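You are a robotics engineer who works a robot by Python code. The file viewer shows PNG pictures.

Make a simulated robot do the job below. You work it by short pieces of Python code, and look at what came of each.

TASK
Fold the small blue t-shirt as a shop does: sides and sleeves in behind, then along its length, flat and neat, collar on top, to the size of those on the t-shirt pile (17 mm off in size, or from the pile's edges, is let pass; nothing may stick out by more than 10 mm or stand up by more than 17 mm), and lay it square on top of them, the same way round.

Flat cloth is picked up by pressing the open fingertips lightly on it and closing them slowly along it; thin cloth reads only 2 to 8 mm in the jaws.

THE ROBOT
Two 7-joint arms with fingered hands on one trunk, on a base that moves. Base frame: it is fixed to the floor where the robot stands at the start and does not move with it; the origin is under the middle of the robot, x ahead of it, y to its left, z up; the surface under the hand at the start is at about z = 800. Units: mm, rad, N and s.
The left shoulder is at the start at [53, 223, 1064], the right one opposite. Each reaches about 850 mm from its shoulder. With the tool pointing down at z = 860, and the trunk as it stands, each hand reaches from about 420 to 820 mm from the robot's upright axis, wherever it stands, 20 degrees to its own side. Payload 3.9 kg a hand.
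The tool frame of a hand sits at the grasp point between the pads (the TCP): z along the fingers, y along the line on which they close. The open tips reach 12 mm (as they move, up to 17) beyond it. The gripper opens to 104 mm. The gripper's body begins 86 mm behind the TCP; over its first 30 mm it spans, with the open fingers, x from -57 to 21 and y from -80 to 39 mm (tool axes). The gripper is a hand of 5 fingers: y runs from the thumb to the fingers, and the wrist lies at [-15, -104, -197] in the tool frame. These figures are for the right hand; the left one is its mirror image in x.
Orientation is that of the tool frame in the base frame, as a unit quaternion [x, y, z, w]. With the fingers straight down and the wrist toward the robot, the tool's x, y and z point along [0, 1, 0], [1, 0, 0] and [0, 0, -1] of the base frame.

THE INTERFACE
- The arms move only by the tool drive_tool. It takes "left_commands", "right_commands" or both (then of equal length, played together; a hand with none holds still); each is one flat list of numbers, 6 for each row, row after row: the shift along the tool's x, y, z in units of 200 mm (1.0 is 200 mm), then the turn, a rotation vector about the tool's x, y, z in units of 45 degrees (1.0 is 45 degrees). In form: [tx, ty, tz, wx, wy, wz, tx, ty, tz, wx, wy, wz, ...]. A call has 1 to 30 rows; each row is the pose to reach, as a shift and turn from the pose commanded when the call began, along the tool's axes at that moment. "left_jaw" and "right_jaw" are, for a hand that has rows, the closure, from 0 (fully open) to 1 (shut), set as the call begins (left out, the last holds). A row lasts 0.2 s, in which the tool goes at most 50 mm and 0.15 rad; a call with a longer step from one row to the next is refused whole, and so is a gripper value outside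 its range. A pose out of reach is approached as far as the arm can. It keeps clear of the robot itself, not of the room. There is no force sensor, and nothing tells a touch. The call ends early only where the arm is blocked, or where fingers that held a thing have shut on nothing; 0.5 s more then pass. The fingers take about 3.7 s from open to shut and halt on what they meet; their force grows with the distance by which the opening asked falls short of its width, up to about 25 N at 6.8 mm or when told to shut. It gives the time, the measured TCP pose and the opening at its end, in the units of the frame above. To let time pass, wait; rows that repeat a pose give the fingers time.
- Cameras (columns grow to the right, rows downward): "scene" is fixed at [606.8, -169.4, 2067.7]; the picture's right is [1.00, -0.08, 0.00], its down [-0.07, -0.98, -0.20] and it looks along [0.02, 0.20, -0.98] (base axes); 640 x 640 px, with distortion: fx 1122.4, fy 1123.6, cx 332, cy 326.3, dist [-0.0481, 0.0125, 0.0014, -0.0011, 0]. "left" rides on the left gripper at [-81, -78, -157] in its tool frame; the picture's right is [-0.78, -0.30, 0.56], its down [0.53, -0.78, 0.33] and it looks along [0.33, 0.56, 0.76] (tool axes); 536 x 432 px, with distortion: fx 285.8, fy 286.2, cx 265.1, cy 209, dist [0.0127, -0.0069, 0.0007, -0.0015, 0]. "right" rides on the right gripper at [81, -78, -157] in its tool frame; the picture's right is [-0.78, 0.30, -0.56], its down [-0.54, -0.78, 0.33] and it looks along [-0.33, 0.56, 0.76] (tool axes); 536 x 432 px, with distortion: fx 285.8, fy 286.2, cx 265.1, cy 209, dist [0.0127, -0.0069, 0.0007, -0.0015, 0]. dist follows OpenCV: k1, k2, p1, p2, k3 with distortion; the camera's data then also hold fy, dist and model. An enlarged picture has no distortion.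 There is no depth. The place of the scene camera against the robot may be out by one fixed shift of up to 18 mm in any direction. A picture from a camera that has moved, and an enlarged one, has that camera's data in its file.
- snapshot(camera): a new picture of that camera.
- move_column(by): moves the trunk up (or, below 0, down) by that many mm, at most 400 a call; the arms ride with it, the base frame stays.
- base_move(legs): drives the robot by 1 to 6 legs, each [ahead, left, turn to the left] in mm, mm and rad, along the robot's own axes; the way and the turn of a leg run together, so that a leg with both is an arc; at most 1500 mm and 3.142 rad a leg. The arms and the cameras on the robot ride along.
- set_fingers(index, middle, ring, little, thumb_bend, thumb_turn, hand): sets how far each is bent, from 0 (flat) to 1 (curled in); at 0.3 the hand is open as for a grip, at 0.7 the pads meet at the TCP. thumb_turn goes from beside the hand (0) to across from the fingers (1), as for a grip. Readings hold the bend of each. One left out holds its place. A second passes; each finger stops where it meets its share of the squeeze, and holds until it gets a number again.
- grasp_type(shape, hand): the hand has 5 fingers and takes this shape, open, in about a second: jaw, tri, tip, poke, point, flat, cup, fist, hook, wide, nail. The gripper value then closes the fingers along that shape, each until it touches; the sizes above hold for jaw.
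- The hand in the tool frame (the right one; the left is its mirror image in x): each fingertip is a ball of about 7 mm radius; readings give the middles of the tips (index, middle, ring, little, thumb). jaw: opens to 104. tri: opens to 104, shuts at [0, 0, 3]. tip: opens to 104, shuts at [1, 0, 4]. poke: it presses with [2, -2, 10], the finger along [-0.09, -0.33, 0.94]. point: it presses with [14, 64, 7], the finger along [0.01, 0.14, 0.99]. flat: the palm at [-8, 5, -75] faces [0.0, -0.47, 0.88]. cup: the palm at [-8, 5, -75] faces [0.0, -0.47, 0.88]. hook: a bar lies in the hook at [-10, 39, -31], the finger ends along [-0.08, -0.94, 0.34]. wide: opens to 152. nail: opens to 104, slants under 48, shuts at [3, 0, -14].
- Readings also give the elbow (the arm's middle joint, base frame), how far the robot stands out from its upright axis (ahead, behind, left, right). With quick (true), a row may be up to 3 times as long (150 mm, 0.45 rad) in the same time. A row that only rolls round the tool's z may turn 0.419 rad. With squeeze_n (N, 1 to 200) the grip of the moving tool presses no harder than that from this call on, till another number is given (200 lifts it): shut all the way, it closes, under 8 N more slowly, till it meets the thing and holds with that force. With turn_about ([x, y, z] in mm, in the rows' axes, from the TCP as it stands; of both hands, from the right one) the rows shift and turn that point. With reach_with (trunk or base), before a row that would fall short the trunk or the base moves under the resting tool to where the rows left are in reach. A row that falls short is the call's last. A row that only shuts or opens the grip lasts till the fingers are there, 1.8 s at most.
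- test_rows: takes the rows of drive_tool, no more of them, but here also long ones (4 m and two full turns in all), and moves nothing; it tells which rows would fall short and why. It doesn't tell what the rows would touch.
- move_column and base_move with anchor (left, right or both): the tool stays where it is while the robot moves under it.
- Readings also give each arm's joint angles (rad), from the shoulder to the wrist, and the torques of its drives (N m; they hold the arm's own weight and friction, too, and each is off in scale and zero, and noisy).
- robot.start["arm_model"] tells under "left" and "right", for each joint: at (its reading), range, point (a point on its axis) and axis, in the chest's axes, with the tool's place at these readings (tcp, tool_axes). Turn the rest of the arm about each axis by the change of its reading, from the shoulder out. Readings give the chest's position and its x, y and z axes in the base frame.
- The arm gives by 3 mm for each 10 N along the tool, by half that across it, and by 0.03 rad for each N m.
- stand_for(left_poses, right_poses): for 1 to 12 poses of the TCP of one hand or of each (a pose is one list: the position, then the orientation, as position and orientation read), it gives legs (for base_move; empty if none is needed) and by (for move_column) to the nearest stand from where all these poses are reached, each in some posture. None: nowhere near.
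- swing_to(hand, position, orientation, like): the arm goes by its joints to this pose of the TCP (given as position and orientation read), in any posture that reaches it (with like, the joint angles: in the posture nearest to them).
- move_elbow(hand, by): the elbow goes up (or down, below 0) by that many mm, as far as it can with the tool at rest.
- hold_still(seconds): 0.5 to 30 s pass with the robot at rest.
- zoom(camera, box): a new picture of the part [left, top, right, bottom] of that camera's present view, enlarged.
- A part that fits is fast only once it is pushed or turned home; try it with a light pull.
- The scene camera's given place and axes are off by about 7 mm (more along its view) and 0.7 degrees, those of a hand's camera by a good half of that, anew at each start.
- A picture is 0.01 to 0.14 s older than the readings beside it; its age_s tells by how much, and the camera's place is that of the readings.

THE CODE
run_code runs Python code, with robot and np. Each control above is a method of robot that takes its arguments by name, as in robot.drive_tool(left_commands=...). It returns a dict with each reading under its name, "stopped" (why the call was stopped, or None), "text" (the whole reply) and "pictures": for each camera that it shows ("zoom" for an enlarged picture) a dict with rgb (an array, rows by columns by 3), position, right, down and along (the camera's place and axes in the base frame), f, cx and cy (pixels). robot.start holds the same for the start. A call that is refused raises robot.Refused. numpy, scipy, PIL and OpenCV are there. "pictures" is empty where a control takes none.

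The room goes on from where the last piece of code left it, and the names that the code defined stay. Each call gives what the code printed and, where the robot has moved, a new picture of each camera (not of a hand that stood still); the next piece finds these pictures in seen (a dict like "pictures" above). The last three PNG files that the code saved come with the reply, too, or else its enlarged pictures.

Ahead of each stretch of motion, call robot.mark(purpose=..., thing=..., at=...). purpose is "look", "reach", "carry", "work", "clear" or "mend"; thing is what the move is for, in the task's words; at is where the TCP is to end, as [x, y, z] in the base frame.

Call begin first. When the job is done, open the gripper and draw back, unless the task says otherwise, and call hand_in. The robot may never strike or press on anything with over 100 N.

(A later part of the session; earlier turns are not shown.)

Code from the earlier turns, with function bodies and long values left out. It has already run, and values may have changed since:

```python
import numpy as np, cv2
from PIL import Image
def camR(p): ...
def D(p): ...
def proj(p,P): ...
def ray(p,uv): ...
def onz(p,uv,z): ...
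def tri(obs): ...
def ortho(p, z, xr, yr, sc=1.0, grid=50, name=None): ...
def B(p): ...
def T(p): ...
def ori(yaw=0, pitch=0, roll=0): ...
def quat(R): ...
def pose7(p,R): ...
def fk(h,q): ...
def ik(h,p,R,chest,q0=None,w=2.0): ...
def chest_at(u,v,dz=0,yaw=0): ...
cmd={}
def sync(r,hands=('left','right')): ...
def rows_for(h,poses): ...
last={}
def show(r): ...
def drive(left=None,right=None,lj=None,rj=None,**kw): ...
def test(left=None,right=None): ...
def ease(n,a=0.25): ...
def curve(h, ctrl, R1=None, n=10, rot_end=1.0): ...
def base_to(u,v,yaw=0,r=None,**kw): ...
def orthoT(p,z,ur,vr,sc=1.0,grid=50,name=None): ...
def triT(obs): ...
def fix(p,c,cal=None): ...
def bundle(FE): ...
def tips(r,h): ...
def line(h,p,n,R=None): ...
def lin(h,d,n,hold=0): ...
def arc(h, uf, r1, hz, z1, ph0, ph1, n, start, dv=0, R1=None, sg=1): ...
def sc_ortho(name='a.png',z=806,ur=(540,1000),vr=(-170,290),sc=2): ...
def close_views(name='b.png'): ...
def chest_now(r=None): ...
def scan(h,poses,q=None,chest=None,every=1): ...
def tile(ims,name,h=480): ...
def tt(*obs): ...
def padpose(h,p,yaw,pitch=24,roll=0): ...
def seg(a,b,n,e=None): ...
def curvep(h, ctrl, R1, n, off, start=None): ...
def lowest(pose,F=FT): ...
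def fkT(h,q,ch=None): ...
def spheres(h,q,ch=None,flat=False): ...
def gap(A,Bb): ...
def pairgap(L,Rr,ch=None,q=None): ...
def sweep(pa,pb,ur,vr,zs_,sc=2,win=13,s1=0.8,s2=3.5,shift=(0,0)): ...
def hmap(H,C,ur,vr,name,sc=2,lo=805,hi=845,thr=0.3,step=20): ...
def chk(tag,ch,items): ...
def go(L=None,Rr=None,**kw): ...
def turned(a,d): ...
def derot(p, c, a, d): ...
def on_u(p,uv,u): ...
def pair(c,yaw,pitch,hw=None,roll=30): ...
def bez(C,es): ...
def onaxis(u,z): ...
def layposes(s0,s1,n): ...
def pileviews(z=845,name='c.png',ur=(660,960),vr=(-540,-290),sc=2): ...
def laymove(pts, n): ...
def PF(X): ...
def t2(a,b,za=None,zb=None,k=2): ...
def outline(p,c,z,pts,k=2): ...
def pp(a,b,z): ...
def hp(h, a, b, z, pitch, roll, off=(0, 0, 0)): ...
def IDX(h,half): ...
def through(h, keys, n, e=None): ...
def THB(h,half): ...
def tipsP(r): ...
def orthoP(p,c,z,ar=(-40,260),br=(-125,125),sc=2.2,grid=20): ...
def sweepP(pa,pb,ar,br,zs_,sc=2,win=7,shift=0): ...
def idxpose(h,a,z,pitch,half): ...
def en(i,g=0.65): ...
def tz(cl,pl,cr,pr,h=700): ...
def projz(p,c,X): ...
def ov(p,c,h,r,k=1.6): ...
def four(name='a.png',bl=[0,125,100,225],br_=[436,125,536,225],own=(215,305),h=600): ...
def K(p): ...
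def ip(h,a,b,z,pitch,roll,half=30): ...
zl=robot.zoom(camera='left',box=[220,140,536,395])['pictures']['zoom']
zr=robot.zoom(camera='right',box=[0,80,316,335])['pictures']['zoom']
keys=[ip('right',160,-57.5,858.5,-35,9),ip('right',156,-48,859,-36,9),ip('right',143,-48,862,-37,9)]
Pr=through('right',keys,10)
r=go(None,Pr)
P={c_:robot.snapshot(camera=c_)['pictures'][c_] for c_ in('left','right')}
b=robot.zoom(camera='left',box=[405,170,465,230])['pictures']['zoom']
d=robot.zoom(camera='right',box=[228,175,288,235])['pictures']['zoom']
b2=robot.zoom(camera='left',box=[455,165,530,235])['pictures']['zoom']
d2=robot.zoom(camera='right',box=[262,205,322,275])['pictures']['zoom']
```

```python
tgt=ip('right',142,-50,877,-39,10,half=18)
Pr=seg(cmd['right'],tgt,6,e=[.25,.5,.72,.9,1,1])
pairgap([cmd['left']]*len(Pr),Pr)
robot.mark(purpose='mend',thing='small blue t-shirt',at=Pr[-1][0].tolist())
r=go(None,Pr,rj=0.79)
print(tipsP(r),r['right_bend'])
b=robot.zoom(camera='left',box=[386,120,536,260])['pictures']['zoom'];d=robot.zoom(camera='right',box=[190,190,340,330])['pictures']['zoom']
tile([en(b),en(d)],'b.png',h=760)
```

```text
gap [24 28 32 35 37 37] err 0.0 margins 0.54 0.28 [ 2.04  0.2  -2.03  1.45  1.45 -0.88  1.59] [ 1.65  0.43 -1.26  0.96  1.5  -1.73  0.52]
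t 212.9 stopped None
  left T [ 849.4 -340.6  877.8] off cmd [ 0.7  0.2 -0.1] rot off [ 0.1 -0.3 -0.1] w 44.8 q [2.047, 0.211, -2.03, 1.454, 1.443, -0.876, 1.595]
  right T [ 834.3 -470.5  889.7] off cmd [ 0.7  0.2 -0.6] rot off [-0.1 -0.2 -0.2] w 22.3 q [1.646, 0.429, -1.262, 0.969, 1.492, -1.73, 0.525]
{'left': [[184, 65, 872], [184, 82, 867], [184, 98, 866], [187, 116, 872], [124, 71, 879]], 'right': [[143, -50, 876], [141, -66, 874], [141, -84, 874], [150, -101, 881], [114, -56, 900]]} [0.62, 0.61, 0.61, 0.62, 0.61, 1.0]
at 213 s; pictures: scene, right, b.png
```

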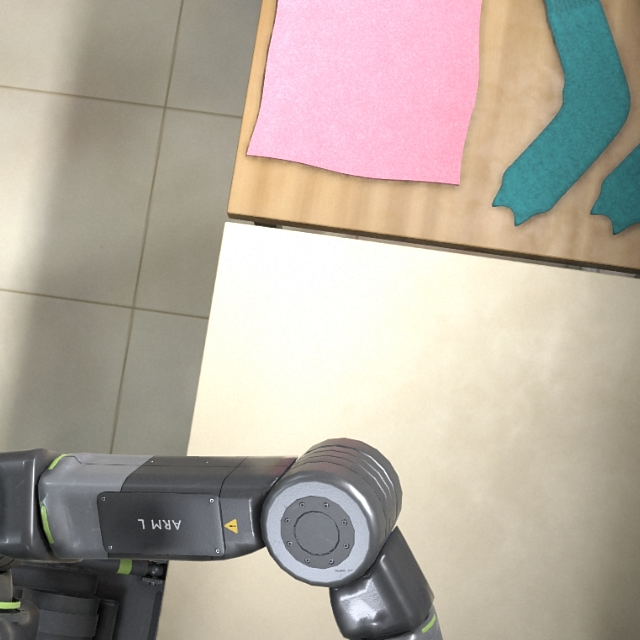

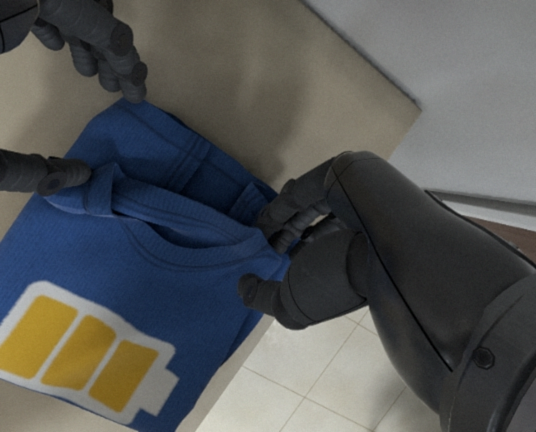

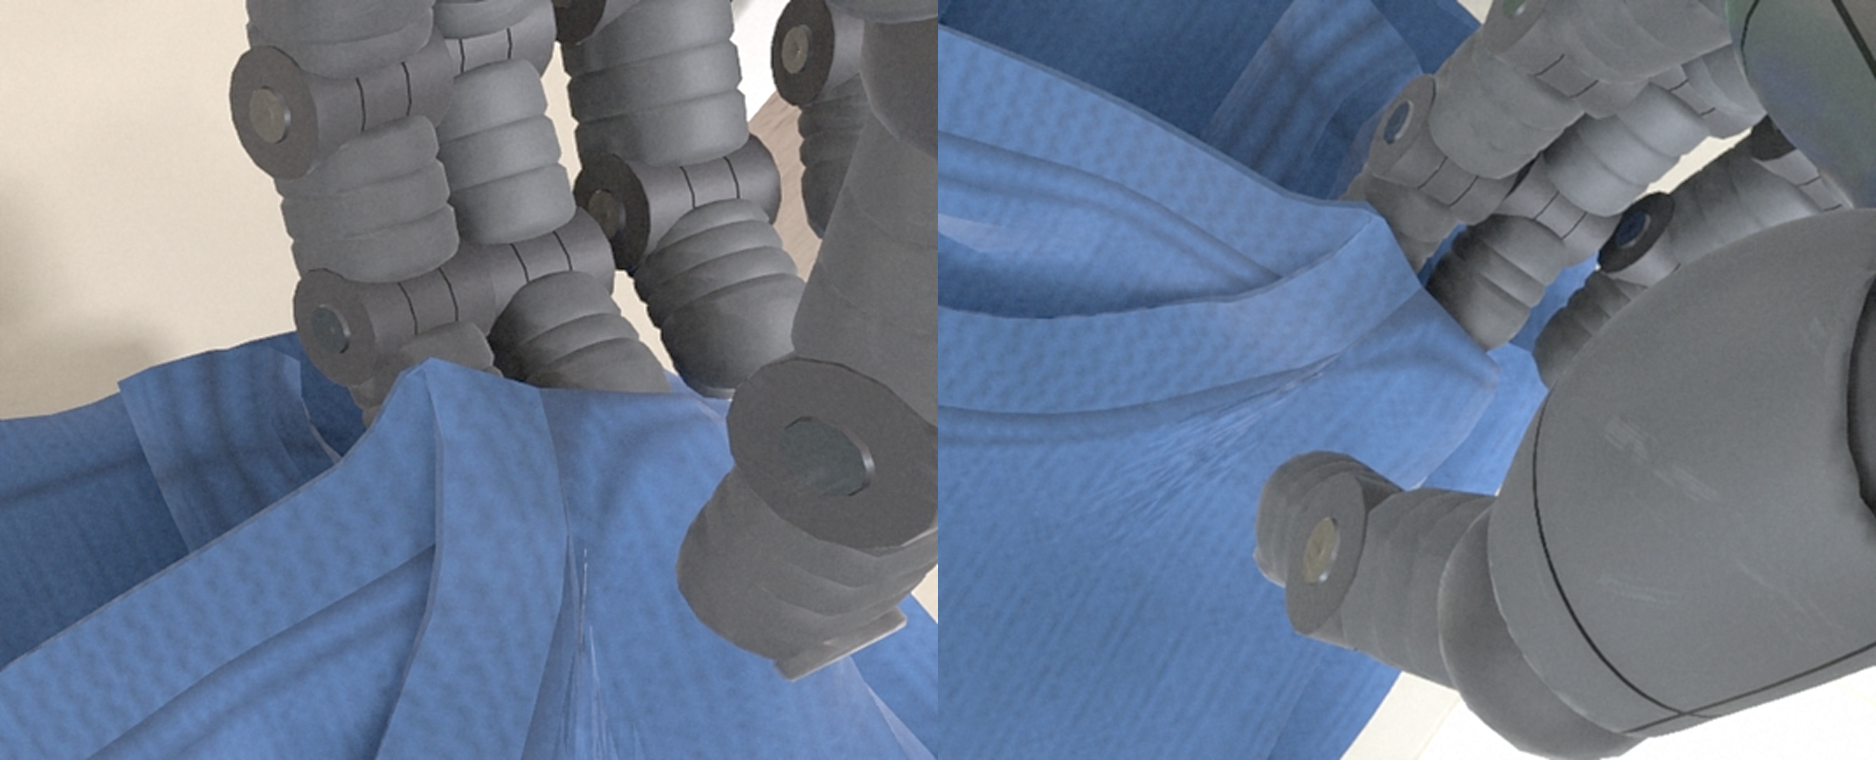

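```python
p0,R0_=cmd['right']
dv=B(pp(-1.5,0,-2))-B(pp(0,0,0))
Pr=[(p0+dv*t,R0_) for t in (.3,.6,.9,1,1,1)]
robot.mark(purpose='mend',thing='small blue t-shirt',at=Pr[-1][0].tolist())
r=go(None,Pr,rj=1.0,squeeze_n=10)
print(tipsP(r),r['right_bend'],r['right_fingertips'])
b=robot.zoom(camera='left',box=[386,120,536,260])['pictures']['zoom'];d=robot.zoom(camera='right',box=[190,190,340,330])['pictures']['zoom']
tile([en(b),en(d)],'b.png',h=760)
c=robot.zoom(camera='left',box=[230,240,380,362])['pictures']['zoom'];a=robot.zoom(camera='right',box=[0,115,150,237])['pictures']['zoom']
tile([en(c),en(a)],'a.png',h=760)
```

```text
t 215.6 stopped None
  left T [ 849.5 -340.5  877.7] off cmd [ 0.7  0.3 -0.2] rot off [ 0.1 -0.3 -0.1] w 44.8 q [2.047, 0.211, -2.03, 1.454, 1.443, -0.876, 1.595]
  right T [ 832.8 -471.3  888.1] off cmd [ 0.8 -0.5 -0.2] rot off [-0.1 -0.2 -0.2] w 0.0 q [1.641, 0.436, -1.26, 0.983, 1.492, -1.726, 0.531]
{'left': [[184, 65, 872], [184, 82, 867], [184, 98, 866], [187, 116, 872], [124, 71, 879]], 'right': [[129, -49, 885], [124, -68, 883], [126, -84, 884], [133, -102, 891], [118, -57, 891]]} [0.7, 0.71, 0.72, 0.72, 0.7, 1.0] [[7.4, 1.6, 3.8], [-11.6, -0.2, 4.9], [-27.5, 0.1, 0.2], [-43.1, 1.2, -11.7], [-0.1, -10.6, 4.4]]
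at 216 s; pictures: scene, right, b.png, a.png
```

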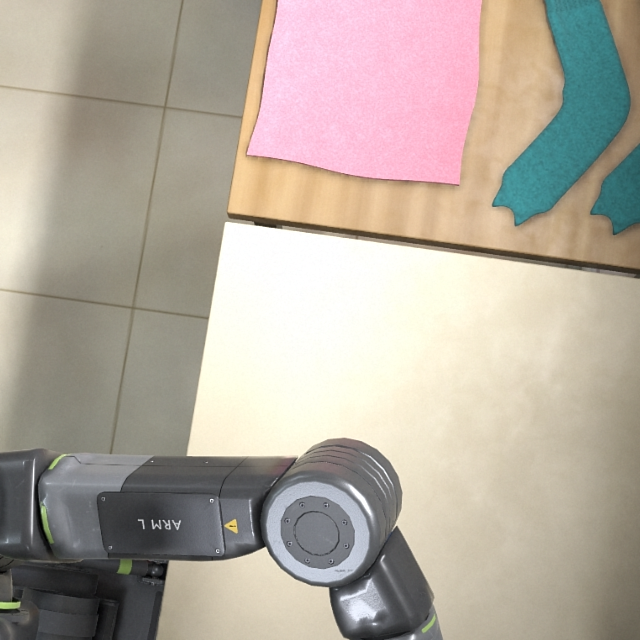

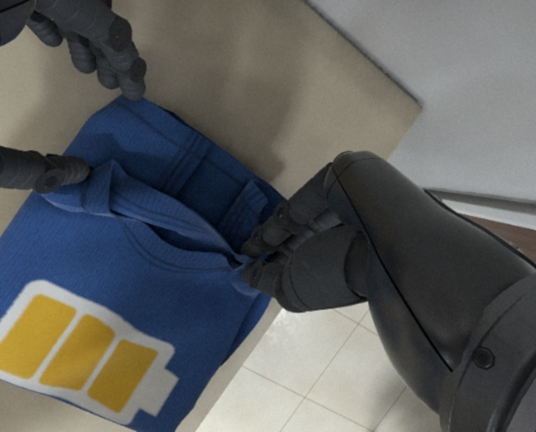

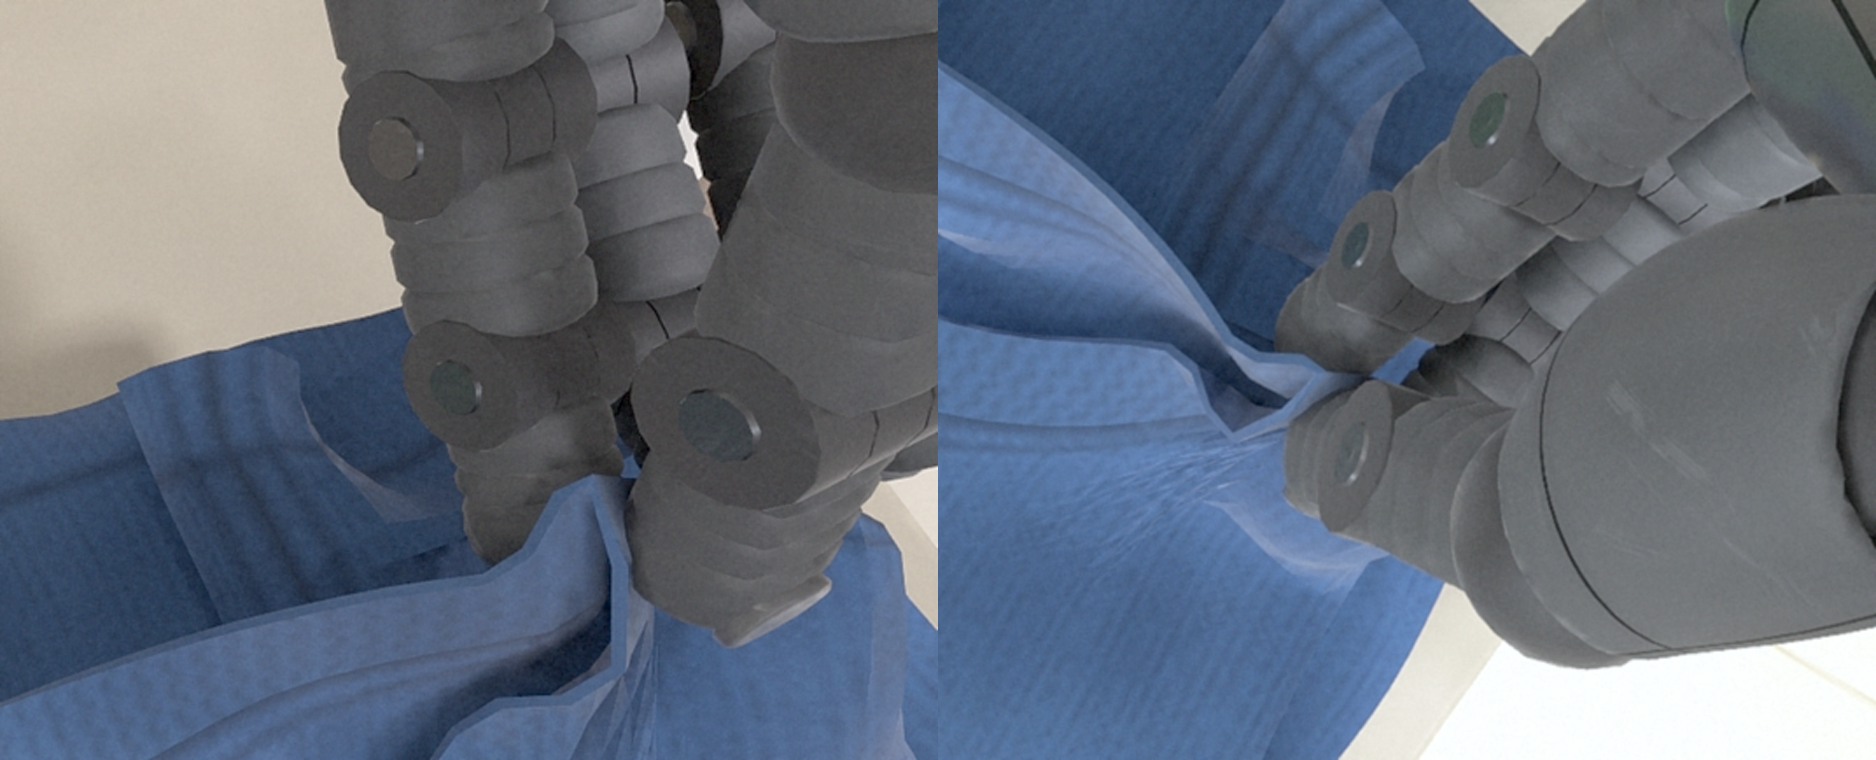

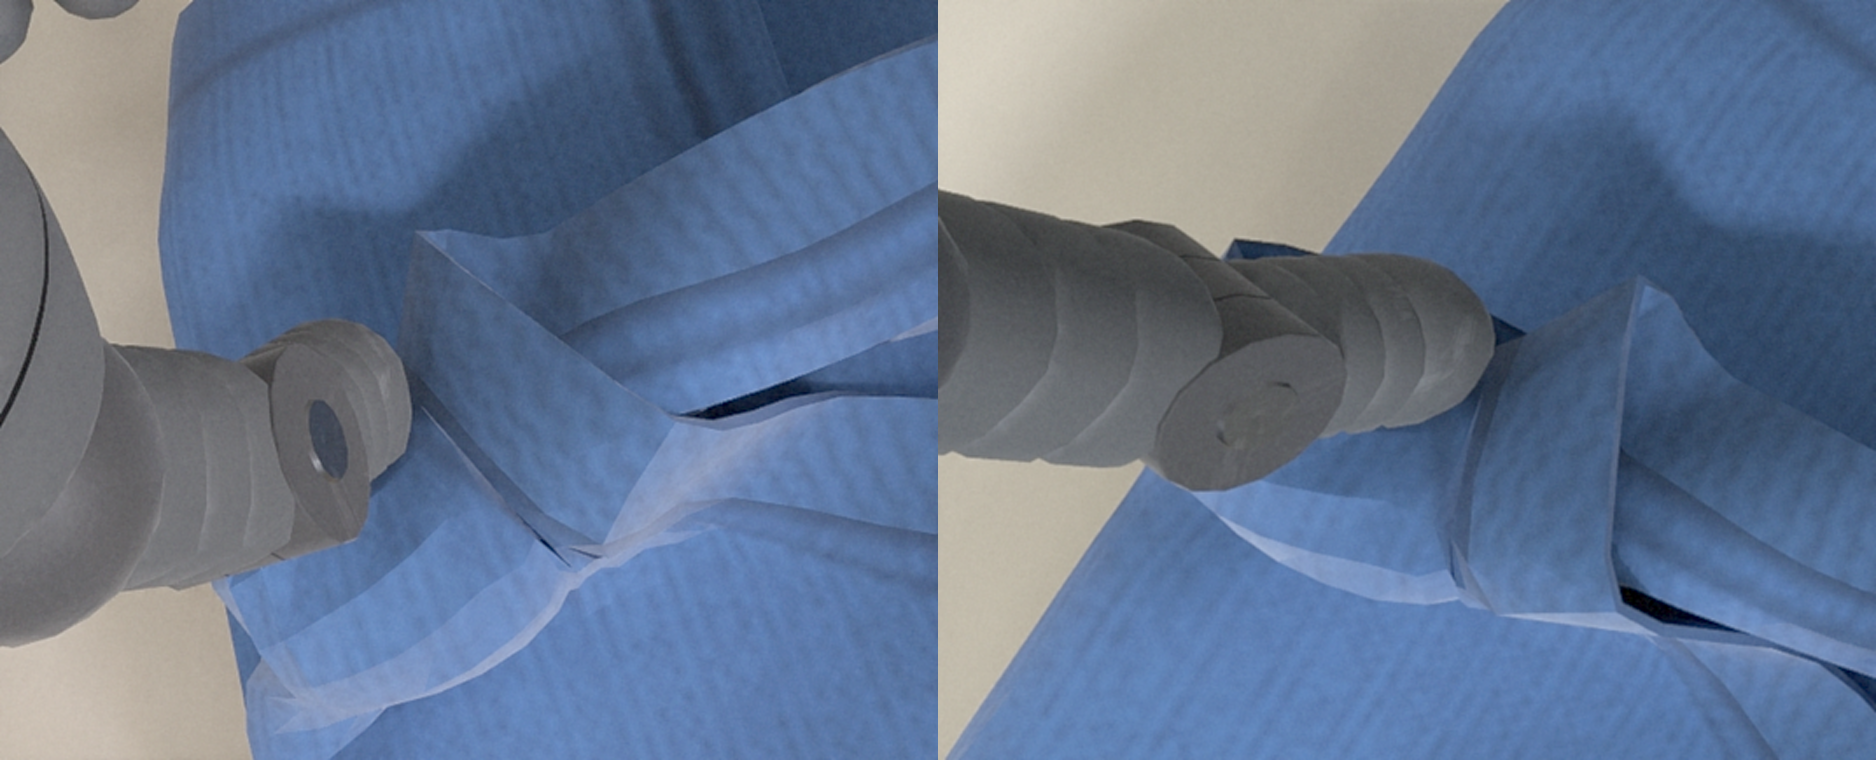

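```python
print(np.round(PF(T(cmd['right'][0])),1))
tr=hp('right',140,-62,897,-37,16)
tl=ip('left',184,60,864,-35,15)
Pr=seg(cmd['right'],tr,9)
Pl=through('left',[ip('left',190,63,870,-22,16),tl],9)
pairgap(Pl,Pr)
for p,R in Pl: print(np.round(PF(T(p+R@np.array([-6,30,3.7])))),np.round(PF(T(p+R@np.array([11,30,4])))),np.round(PF(T(p+R@np.array([0,-30,2.5])))))
scan('left',Pl,every=3)
```

```text
[128.1 -56.6 888.3]
gap [31 24 17 12  8  6  6  8 10] err 0.0 margins 0.42 0.28 [ 1.86  0.02 -1.82  0.78  1.95 -1.32  0.98] [ 1.63  0.46 -1.22  0.94  1.52 -1.69  0.54]
[185.  65. 872.] [184.  81. 867.] [126.  71. 881.]
[187.  65. 872.] [186.  81. 867.] [128.  71. 884.]
[189.  64. 872.] [188.  81. 867.] [131.  70. 887.]
[190.  64. 871.] [188.  80. 867.] [133.  70. 890.]
[190.  63. 870.] [188.  79. 866.] [134.  69. 892.]
[189.  62. 868.] [187.  79. 864.] [135.  68. 894.]
[187.  61. 866.] [185.  78. 862.] [135.  67. 896.]
[185.  60. 865.] [183.  77. 861.] [135.  67. 897.]
[184.  60. 864.] [181.  76. 860.] [135.  66. 898.]
   left [ 855. -341.  882.] err 0.0 margin 0.58 [ 1.99  0.18 -1.96  1.29  1.63 -0.97  1.37] elbow [ 632.  -28. 1150.] wrist [ 819. -286. 1038.]
   left [ 857. -343.  883.] err 0.0 margin 0.52 [ 1.92  0.11 -1.87  1.04  1.83 -1.14  1.14] elbow [ 639.  -51. 1129.] wrist [ 851. -287. 1043.]
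   left [ 855. -345.  883.] err 0.0 margin 0.42 [ 1.86  0.02 -1.82  0.78  1.95 -1.32  0.98] elbow [ 641.  -83. 1110.] wrist [ 875. -290. 1042.]
at 216 s; pictures: none, as the robot has not moved
```

```python
tr=hp('right',140,-63,897,-37,22)
tl=ip('left',184,61,865,-35,16)
Pr=seg(cmd['right'],tr,9)
Pl=through('left',[ip('left',190,63.5,870,-22,17),tl],9)
pairgap(Pl,Pr)
robot.mark(purpose='mend',thing='small blue t-shirt',at=Pr[-1][0].tolist())
r=go(Pl,Pr)
print(tipsP(r))
def both(name='a.png',bl=[220,140,536,395],br_=[0,140,316,395]):
    global zl,zr
    zl=robot.zoom(camera='left',box=bl)['pictures']['zoom'];zr=robot.zoom(camera='right',box=br_)['pictures']['zoom']
    Image.fromarray(np.vstack([cv2.resize(en(i,0.7)['rgb'],None,fx=2,fy=2,interpolation=cv2.INTER_CUBIC) for i in (zl,zr)])).save(name)
def orth(z=848,name='c.png',ar=(-60,240),br=(-135,135),sc=2.6):
    global P
    P={c_:robot.snapshot(camera=c_)['pictures'][c_] for c_ in('left','right')}
    Image.fromarray(np.hstack([orthoP(P[c_],c_,z,ar=ar,br=br,sc=sc) for c_ in P])).save(name)
both();orth()
```

```text
gap [32 27 23 22 22 23 26 30 32] err 0.0 margins 0.44 0.28 [ 1.86  0.04 -1.81  0.8   1.95 -1.3   0.99] [ 1.6   0.49 -1.18  0.96  1.57 -1.66  0.58]
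t 217.9 stopped None
  left T [ 855.7 -344.5  883.3] off cmd [ 0.7 -0.1 -0.5] rot off [-0.   0.3  0.2] w 44.8 q [1.864, 0.044, -1.806, 0.815, 1.941, -1.304, 0.998]
  right T [ 844.9 -476.4  896.1] off cmd [ 0.6 -0.1 -0.9] rot off [ 0.2 -0.1 -0. ] w 0.0 q [1.618, 0.499, -1.208, 0.963, 1.592, -1.646, 0.581]
{'left': [[184, 60, 865], [182, 77, 861], [182, 93, 860], [188, 112, 864], [134, 66, 899]], 'right': [[141, -55, 895], [135, -72, 889], [134, -89, 888], [138, -107, 891], [131, -63, 899]]}
at 218 s; pictures: scene, right, left, a.png, c.png
```

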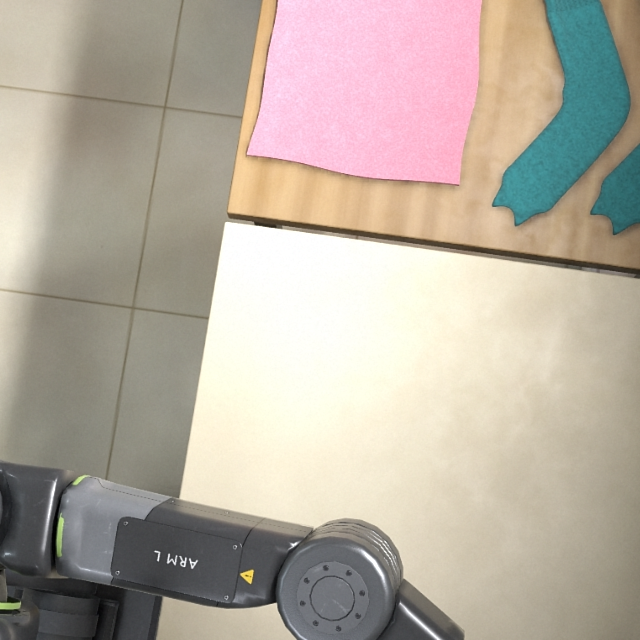

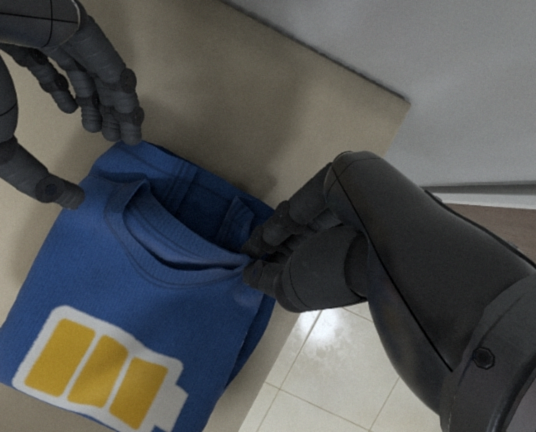

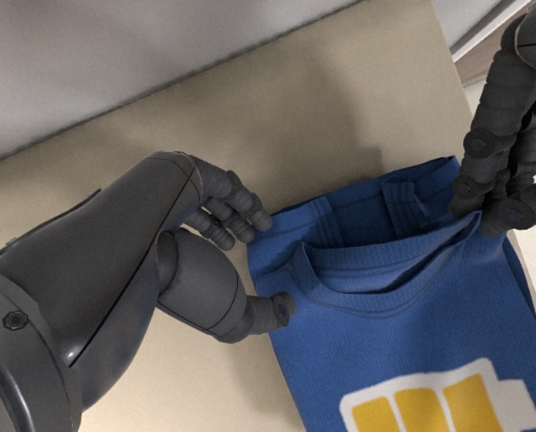

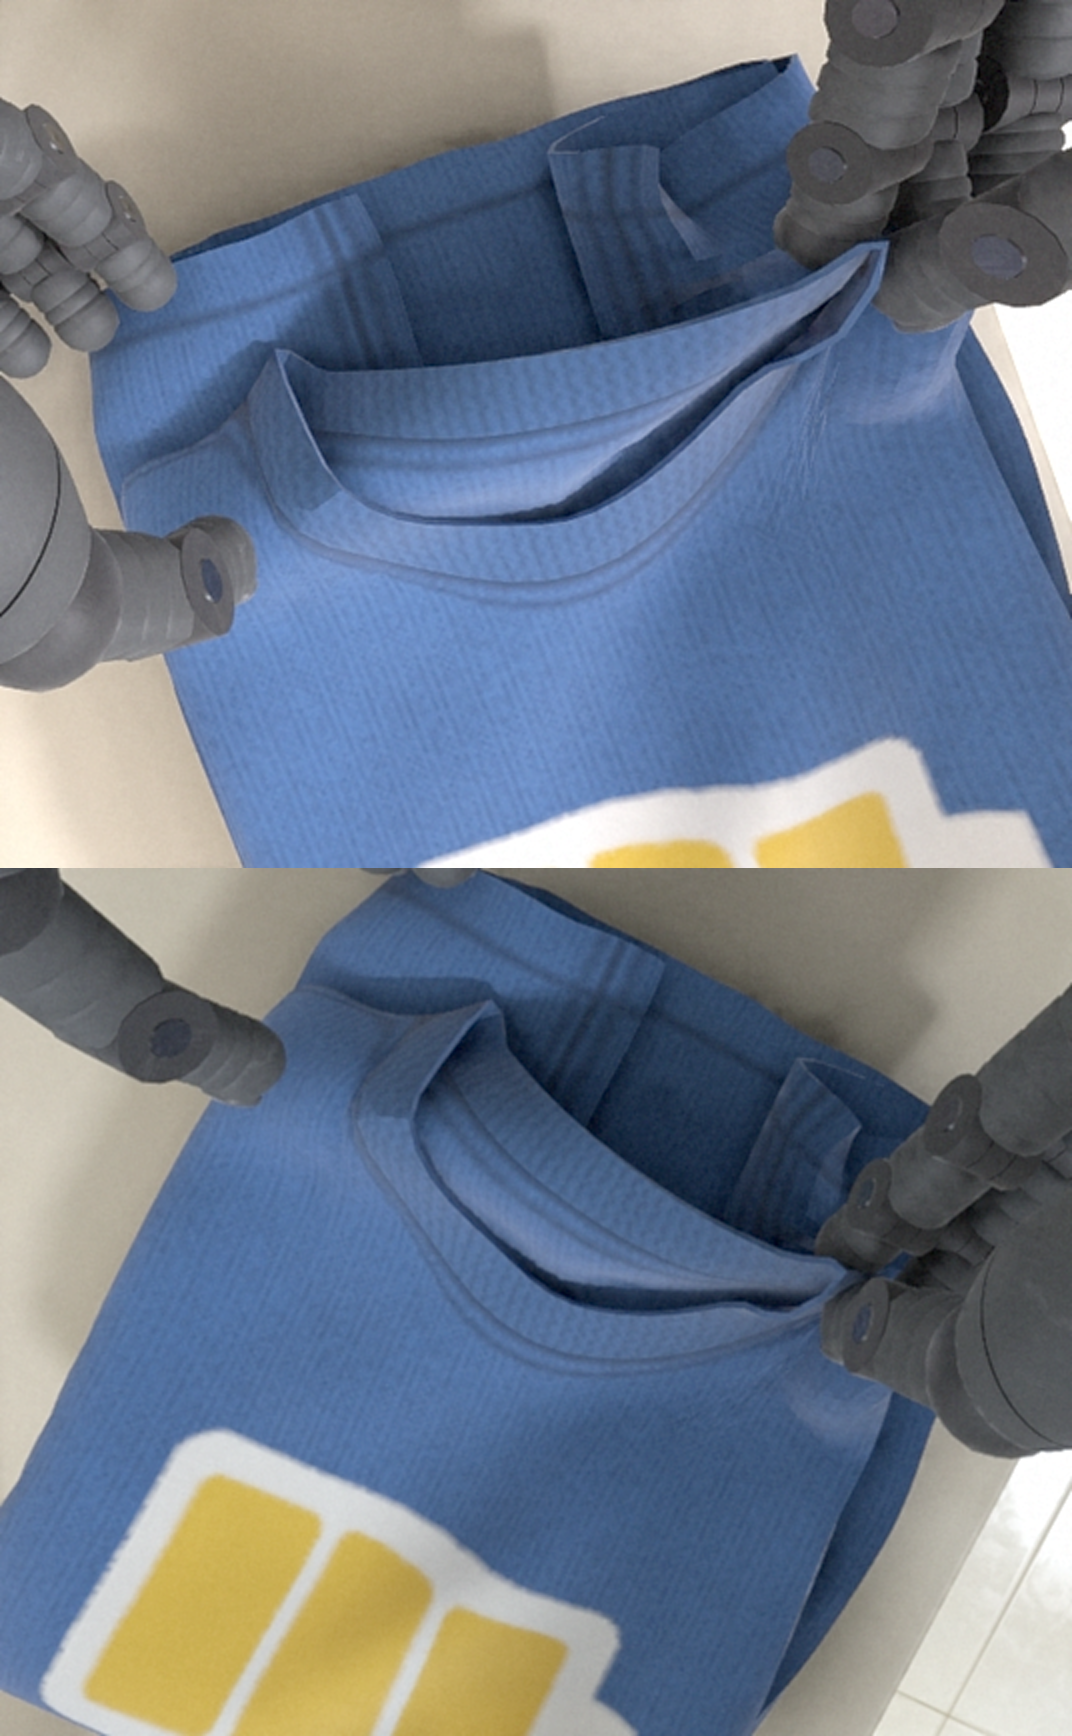

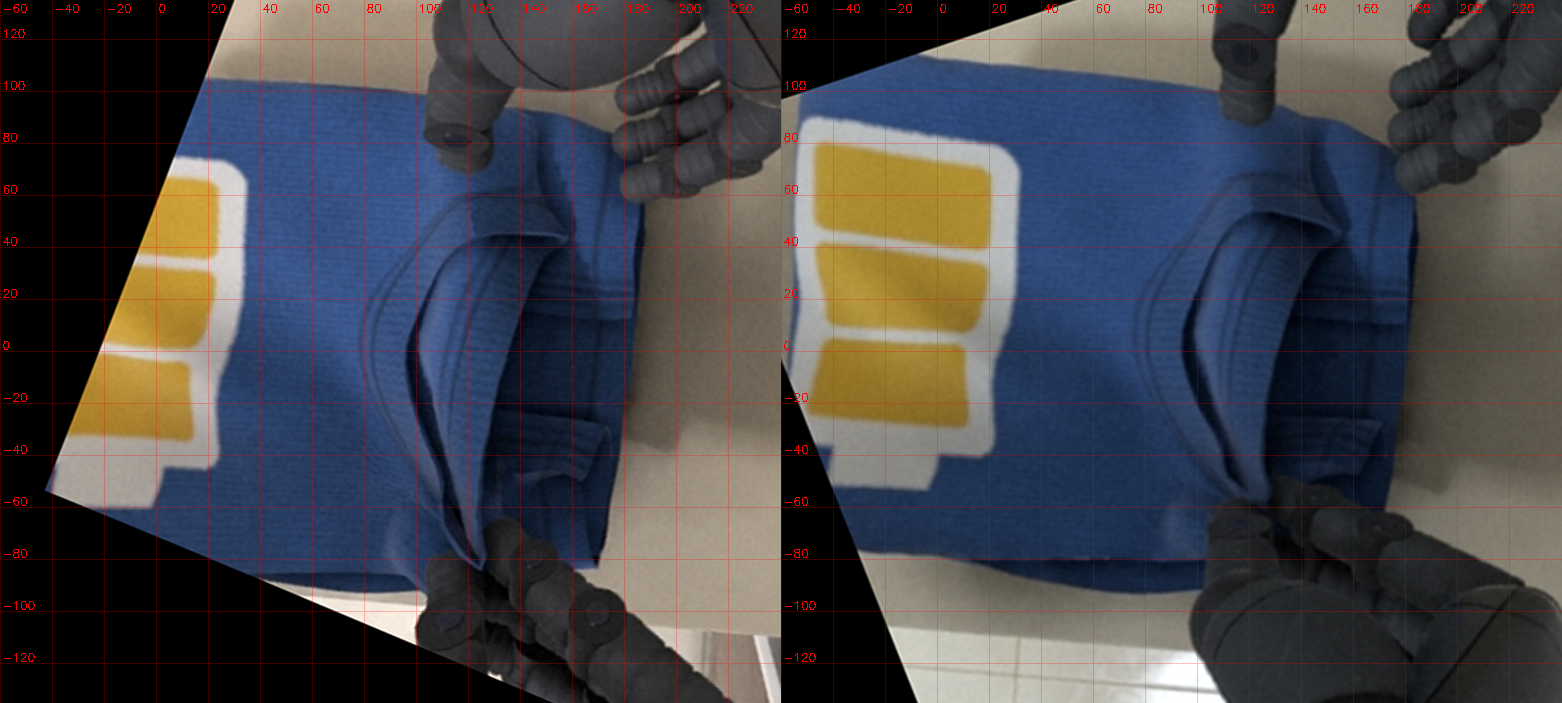

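```python
print('L tip',t2((277,349),(490,1000-868)))
print('L rib base',t2((243,405),(425,1012-868)))
print('L sh corner',t2((122,485),(300,985-868)))
print('hem L panel',t2((358,194),(665,963-868)),'hem R panel',t2((550,152),(803,1057-868)),t2((658,148),(858,1125-868)))
print('pleat',t2((705,258),(815,1240-868)))
best=[]
for sh in np.arange(-1,4.1,0.5):
    H,C=sweepP(zl,zr,(20,180),(-45,55),np.arange(838,890,1.0),sc=2,win=7,shift=sh);best.append((np.mean(C),sh))
print(np.round(best,2).tolist());sh=max(best)[1]
ar=(20,200);br=(-100,110)
H,C=sweepP(zl,zr,ar,br,np.arange(835,900,0.5),sc=3,win=9,shift=sh)
hmap(H,C,ar,br,'b.png',sc=3,lo=838,hi=885,step=10)
```

```text
L tip (array([157.4,  43.5, 853.6]), np.float64(2.7))
L rib base (array([149.5,  55.6, 855.7]), np.float64(3.0))
L sh corner (array([141.9,  91.1, 844.4]), np.float64(2.0))
hem L panel (array([180.5,  11.7, 841.6]), np.float64(2.1)) hem R panel (array([171.9, -28.9, 848.9]), np.float64(1.2)) (array([162.9, -47.4, 854.6]), np.float64(2.9))
pleat (array([134.3, -48.5, 849.6]), np.float64(6.7))
[[0.36, -1.0], [0.35, -0.5], [0.36, 0.0], [0.39, 0.5], [0.44, 1.0], [0.51, 1.5], [0.6, 2.0], [0.69, 2.5], [0.75, 3.0], [0.73, 3.5], [0.65, 4.0]]
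at 218 s; pictures: b.png
```

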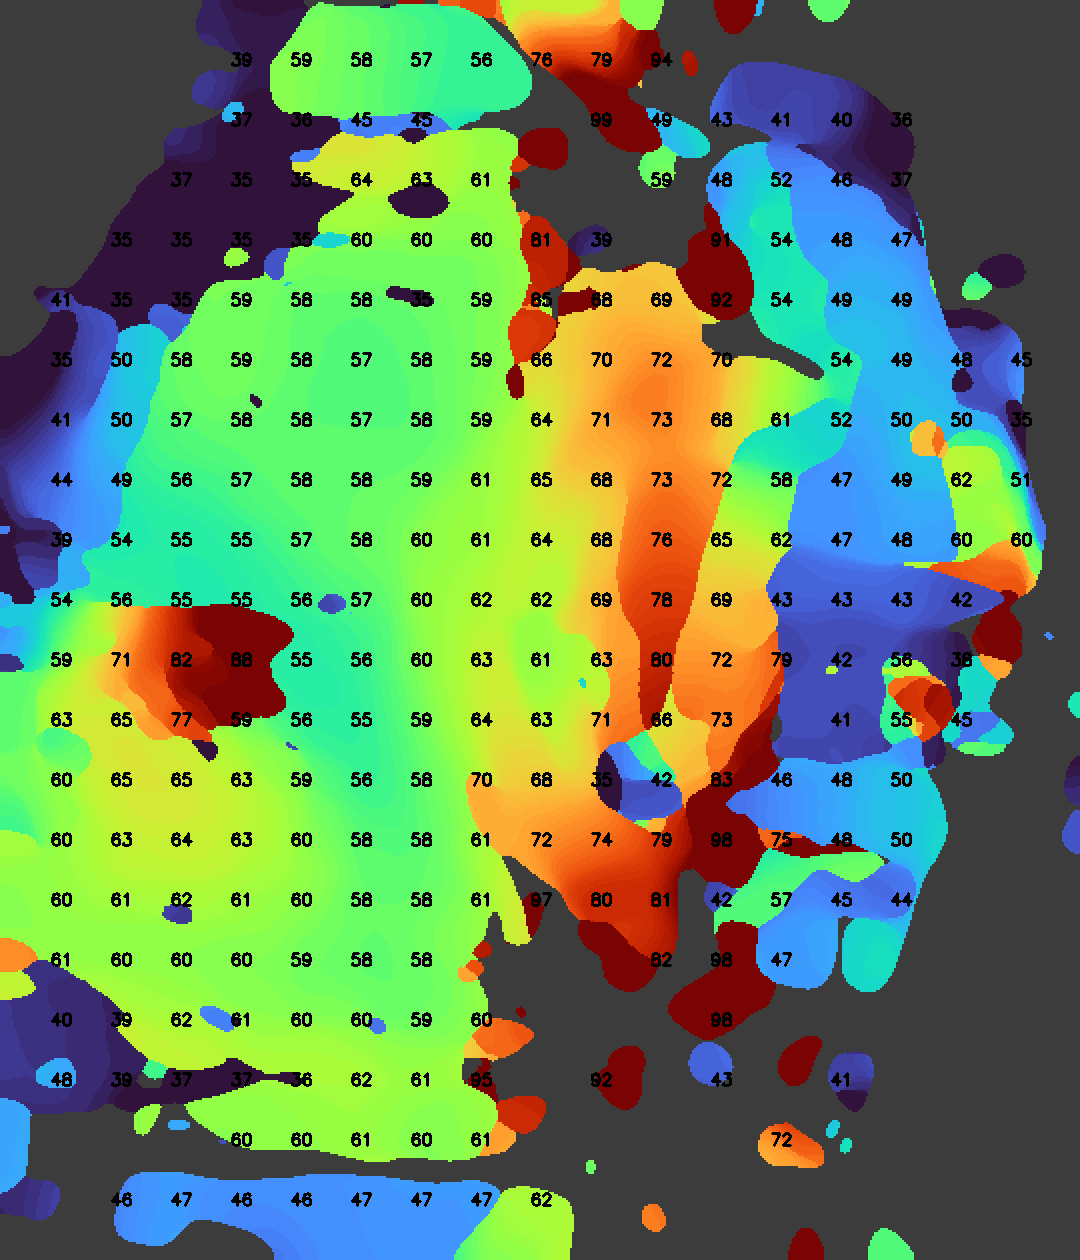

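```python
fr=np.array(last['r']['right_fingertips']);print(fr.tolist())
def rp(a,b,z,pitch,roll): return hp('right',a,b,z,pitch,roll,(7.4,1.6,3.8))
def lth(a,b,z,pitch,roll,half=30): return hp('left',a,b,z,pitch,roll,(0,-half,2.5))
R1=rp(133,-55,863,-37,11)
L1=lth(103,69,868,7,17)
Pl=through('left',[lth(112,68,884,-8,17),L1],12)
Pr=seg(cmd['right'],R1,12,e=[0,0,0.02,.06,.13,.24,.38,.55,.72,.87,.96,1])
qa,qb=pairgap(Pl,Pr)
R2=[rp(150,-56,861.5,-37,11),rp(168,-58,859,-37,11),rp(187,-59,859,-37,11)]
L2=lth(140,66,866.5,7,17)
Pl2=seg(L1,L2,12);keep=dict(cmd);cmd['right']=R1;Pr2=through('right',R2,12);cmd.update(keep)
pairgap(Pl2,Pr2,q=(qa,qb))
for p,R in (R1,R2[0],R2[1],R2[2]): print(np.round(PF(T(p+fr@R.T))).tolist())
for p,R in Pl[::2]+[L1]: print(np.round(PF(T(p+np.array([[-6,30,3.7],[11,30,4],[28,30,0],[0,-30,2.5]])@R.T))).tolist())
scan('left',Pl,every=4)
```

```text
[[7.4, 1.6, 3.8], [-11.6, -0.2, 4.9], [-27.5, 0.1, 0.2], [-43.1, 1.2, -11.7], [-1.0, -9.7, 3.8]]
gap [31 32 34 39 46 54 63 71 80 89 95 99] err 0.0 margins 0.46 0.36 [ 2.05  0.23 -2.05  1.72  0.93 -0.97  2.03] [ 1.61  0.46 -1.29  1.    1.5  -1.65  0.52]
gap [ 99 100 100 101 101 101 102 102 103  98  94  92] err 0.0 margins 0.51 0.34 [ 2.02  0.2  -2.06  1.57  0.98 -0.9   1.92] [ 1.69  0.17 -1.31  0.37  1.47 -1.61  0.2 ]
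[[133.0, -55.0, 863.0], [129.0, -73.0, 860.0], [130.0, -90.0, 861.0], [136.0, -108.0, 868.0], [123.0, -63.0, 869.0]]
[[150.0, -56.0, 862.0], [146.0, -74.0, 859.0], [147.0, -91.0, 860.0], [153.0, -109.0, 866.0], [140.0, -64.0, 867.0]]
[[168.0, -58.0, 859.0], [164.0, -76.0, 856.0], [165.0, -93.0, 857.0], [171.0, -111.0, 864.0], [158.0, -66.0, 865.0]]
[[187.0, -59.0, 859.0], [183.0, -77.0, 856.0], [184.0, -94.0, 857.0], [190.0, -112.0, 864.0], [177.0, -67.0, 865.0]]
[[183.0, 61.0, 866.0], [181.0, 77.0, 861.0], [180.0, 95.0, 861.0], [133.0, 67.0, 898.0]]
[[180.0, 61.0, 869.0], [178.0, 77.0, 864.0], [178.0, 95.0, 863.0], [126.0, 67.0, 895.0]]
[[176.0, 61.0, 872.0], [175.0, 78.0, 867.0], [174.0, 95.0, 866.0], [119.0, 68.0, 890.0]]
[[172.0, 62.0, 876.0], [171.0, 78.0, 871.0], [171.0, 95.0, 870.0], [113.0, 68.0, 885.0]]
[[167.0, 62.0, 877.0], [167.0, 79.0, 872.0], [167.0, 96.0, 871.0], [107.0, 68.0, 877.0]]
[[163.0, 63.0, 876.0], [164.0, 79.0, 871.0], [164.0, 96.0, 870.0], [104.0, 69.0, 870.0]]
[[162.0, 63.0, 876.0], [163.0, 79.0, 871.0], [163.0, 97.0, 870.0], [103.0, 69.0, 868.0]]
   left [ 846. -345.  883.] err 0.0 margin 0.57 [ 1.95  0.17 -1.89  1.2   1.74 -1.07  1.27] elbow [ 636.  -34. 1137.] wrist [ 829. -288. 1043.]
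   left [ 834. -345.  881.] err 0.0 margin 0.56 [ 2.05  0.22 -2.    1.55  1.31 -0.92  1.72] elbow [ 627.  -14. 1165.] wrist [ 771. -290. 1029.]
   left [ 827. -345.  874.] err 0.0 margin 0.52 [ 2.05  0.23 -2.05  1.72  0.93 -0.97  2.03] elbow [ 627.  -13. 1164.] wrist [ 734. -292. 1007.]
at 218 s; pictures: none, as the robot has not moved
```

```python
L1=lth(101,69,868,7,17)
Pl=through('left',[lth(109,68,885,-8,17),L1],12)
Pr=seg(cmd['right'],R1,12,e=[0,0,0.02,.06,.13,.24,.38,.55,.72,.87,.96,1])
R2=[rp(150,-56,861.5,-36,11),rp(168,-58,859.5,-33,11),rp(187,-59,860,-30,11)]
Pl2=seg(L1,lth(139,66,866.5,7,17),13);keep=dict(cmd);cmd['right']=R1;Pr2=through('right',R2,13);cmd.update(keep)
robot.mark(purpose='mend',thing='small blue t-shirt',at=Pr2[-1][0].tolist())
r=go(Pl+Pl2,Pr+Pr2)
print(tipsP(r))
both(bl=[220,110,536,365],br_=[0,160,316,415]);orth()
```

```text
t 223.4 stopped None
  left T [ 863.3 -344.4  872. ] off cmd [ 0.3  0.5 -0.5] rot off [ 0.   0.1 -0. ] w 44.8 q [1.988, 0.218, -2.021, 1.578, 0.958, -0.925, 1.904]
  right T [ 891.7 -477.   862.2] off cmd [ 0.4 -0.2 -0.6] rot off [ 0.4  0.  -0.1] w 0.0 q [1.632, 0.351, -1.283, 0.749, 1.443, -1.525, 0.37]
{'left': [[198, 60, 873], [200, 77, 869], [199, 93, 868], [201, 111, 875], [138, 66, 865]], 'right': [[187, -59, 859], [183, -78, 856], [185, -94, 857], [190, -112, 864], [177, -66, 864]]}
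at 224 s; pictures: scene, right, left, a.png, c.png
```

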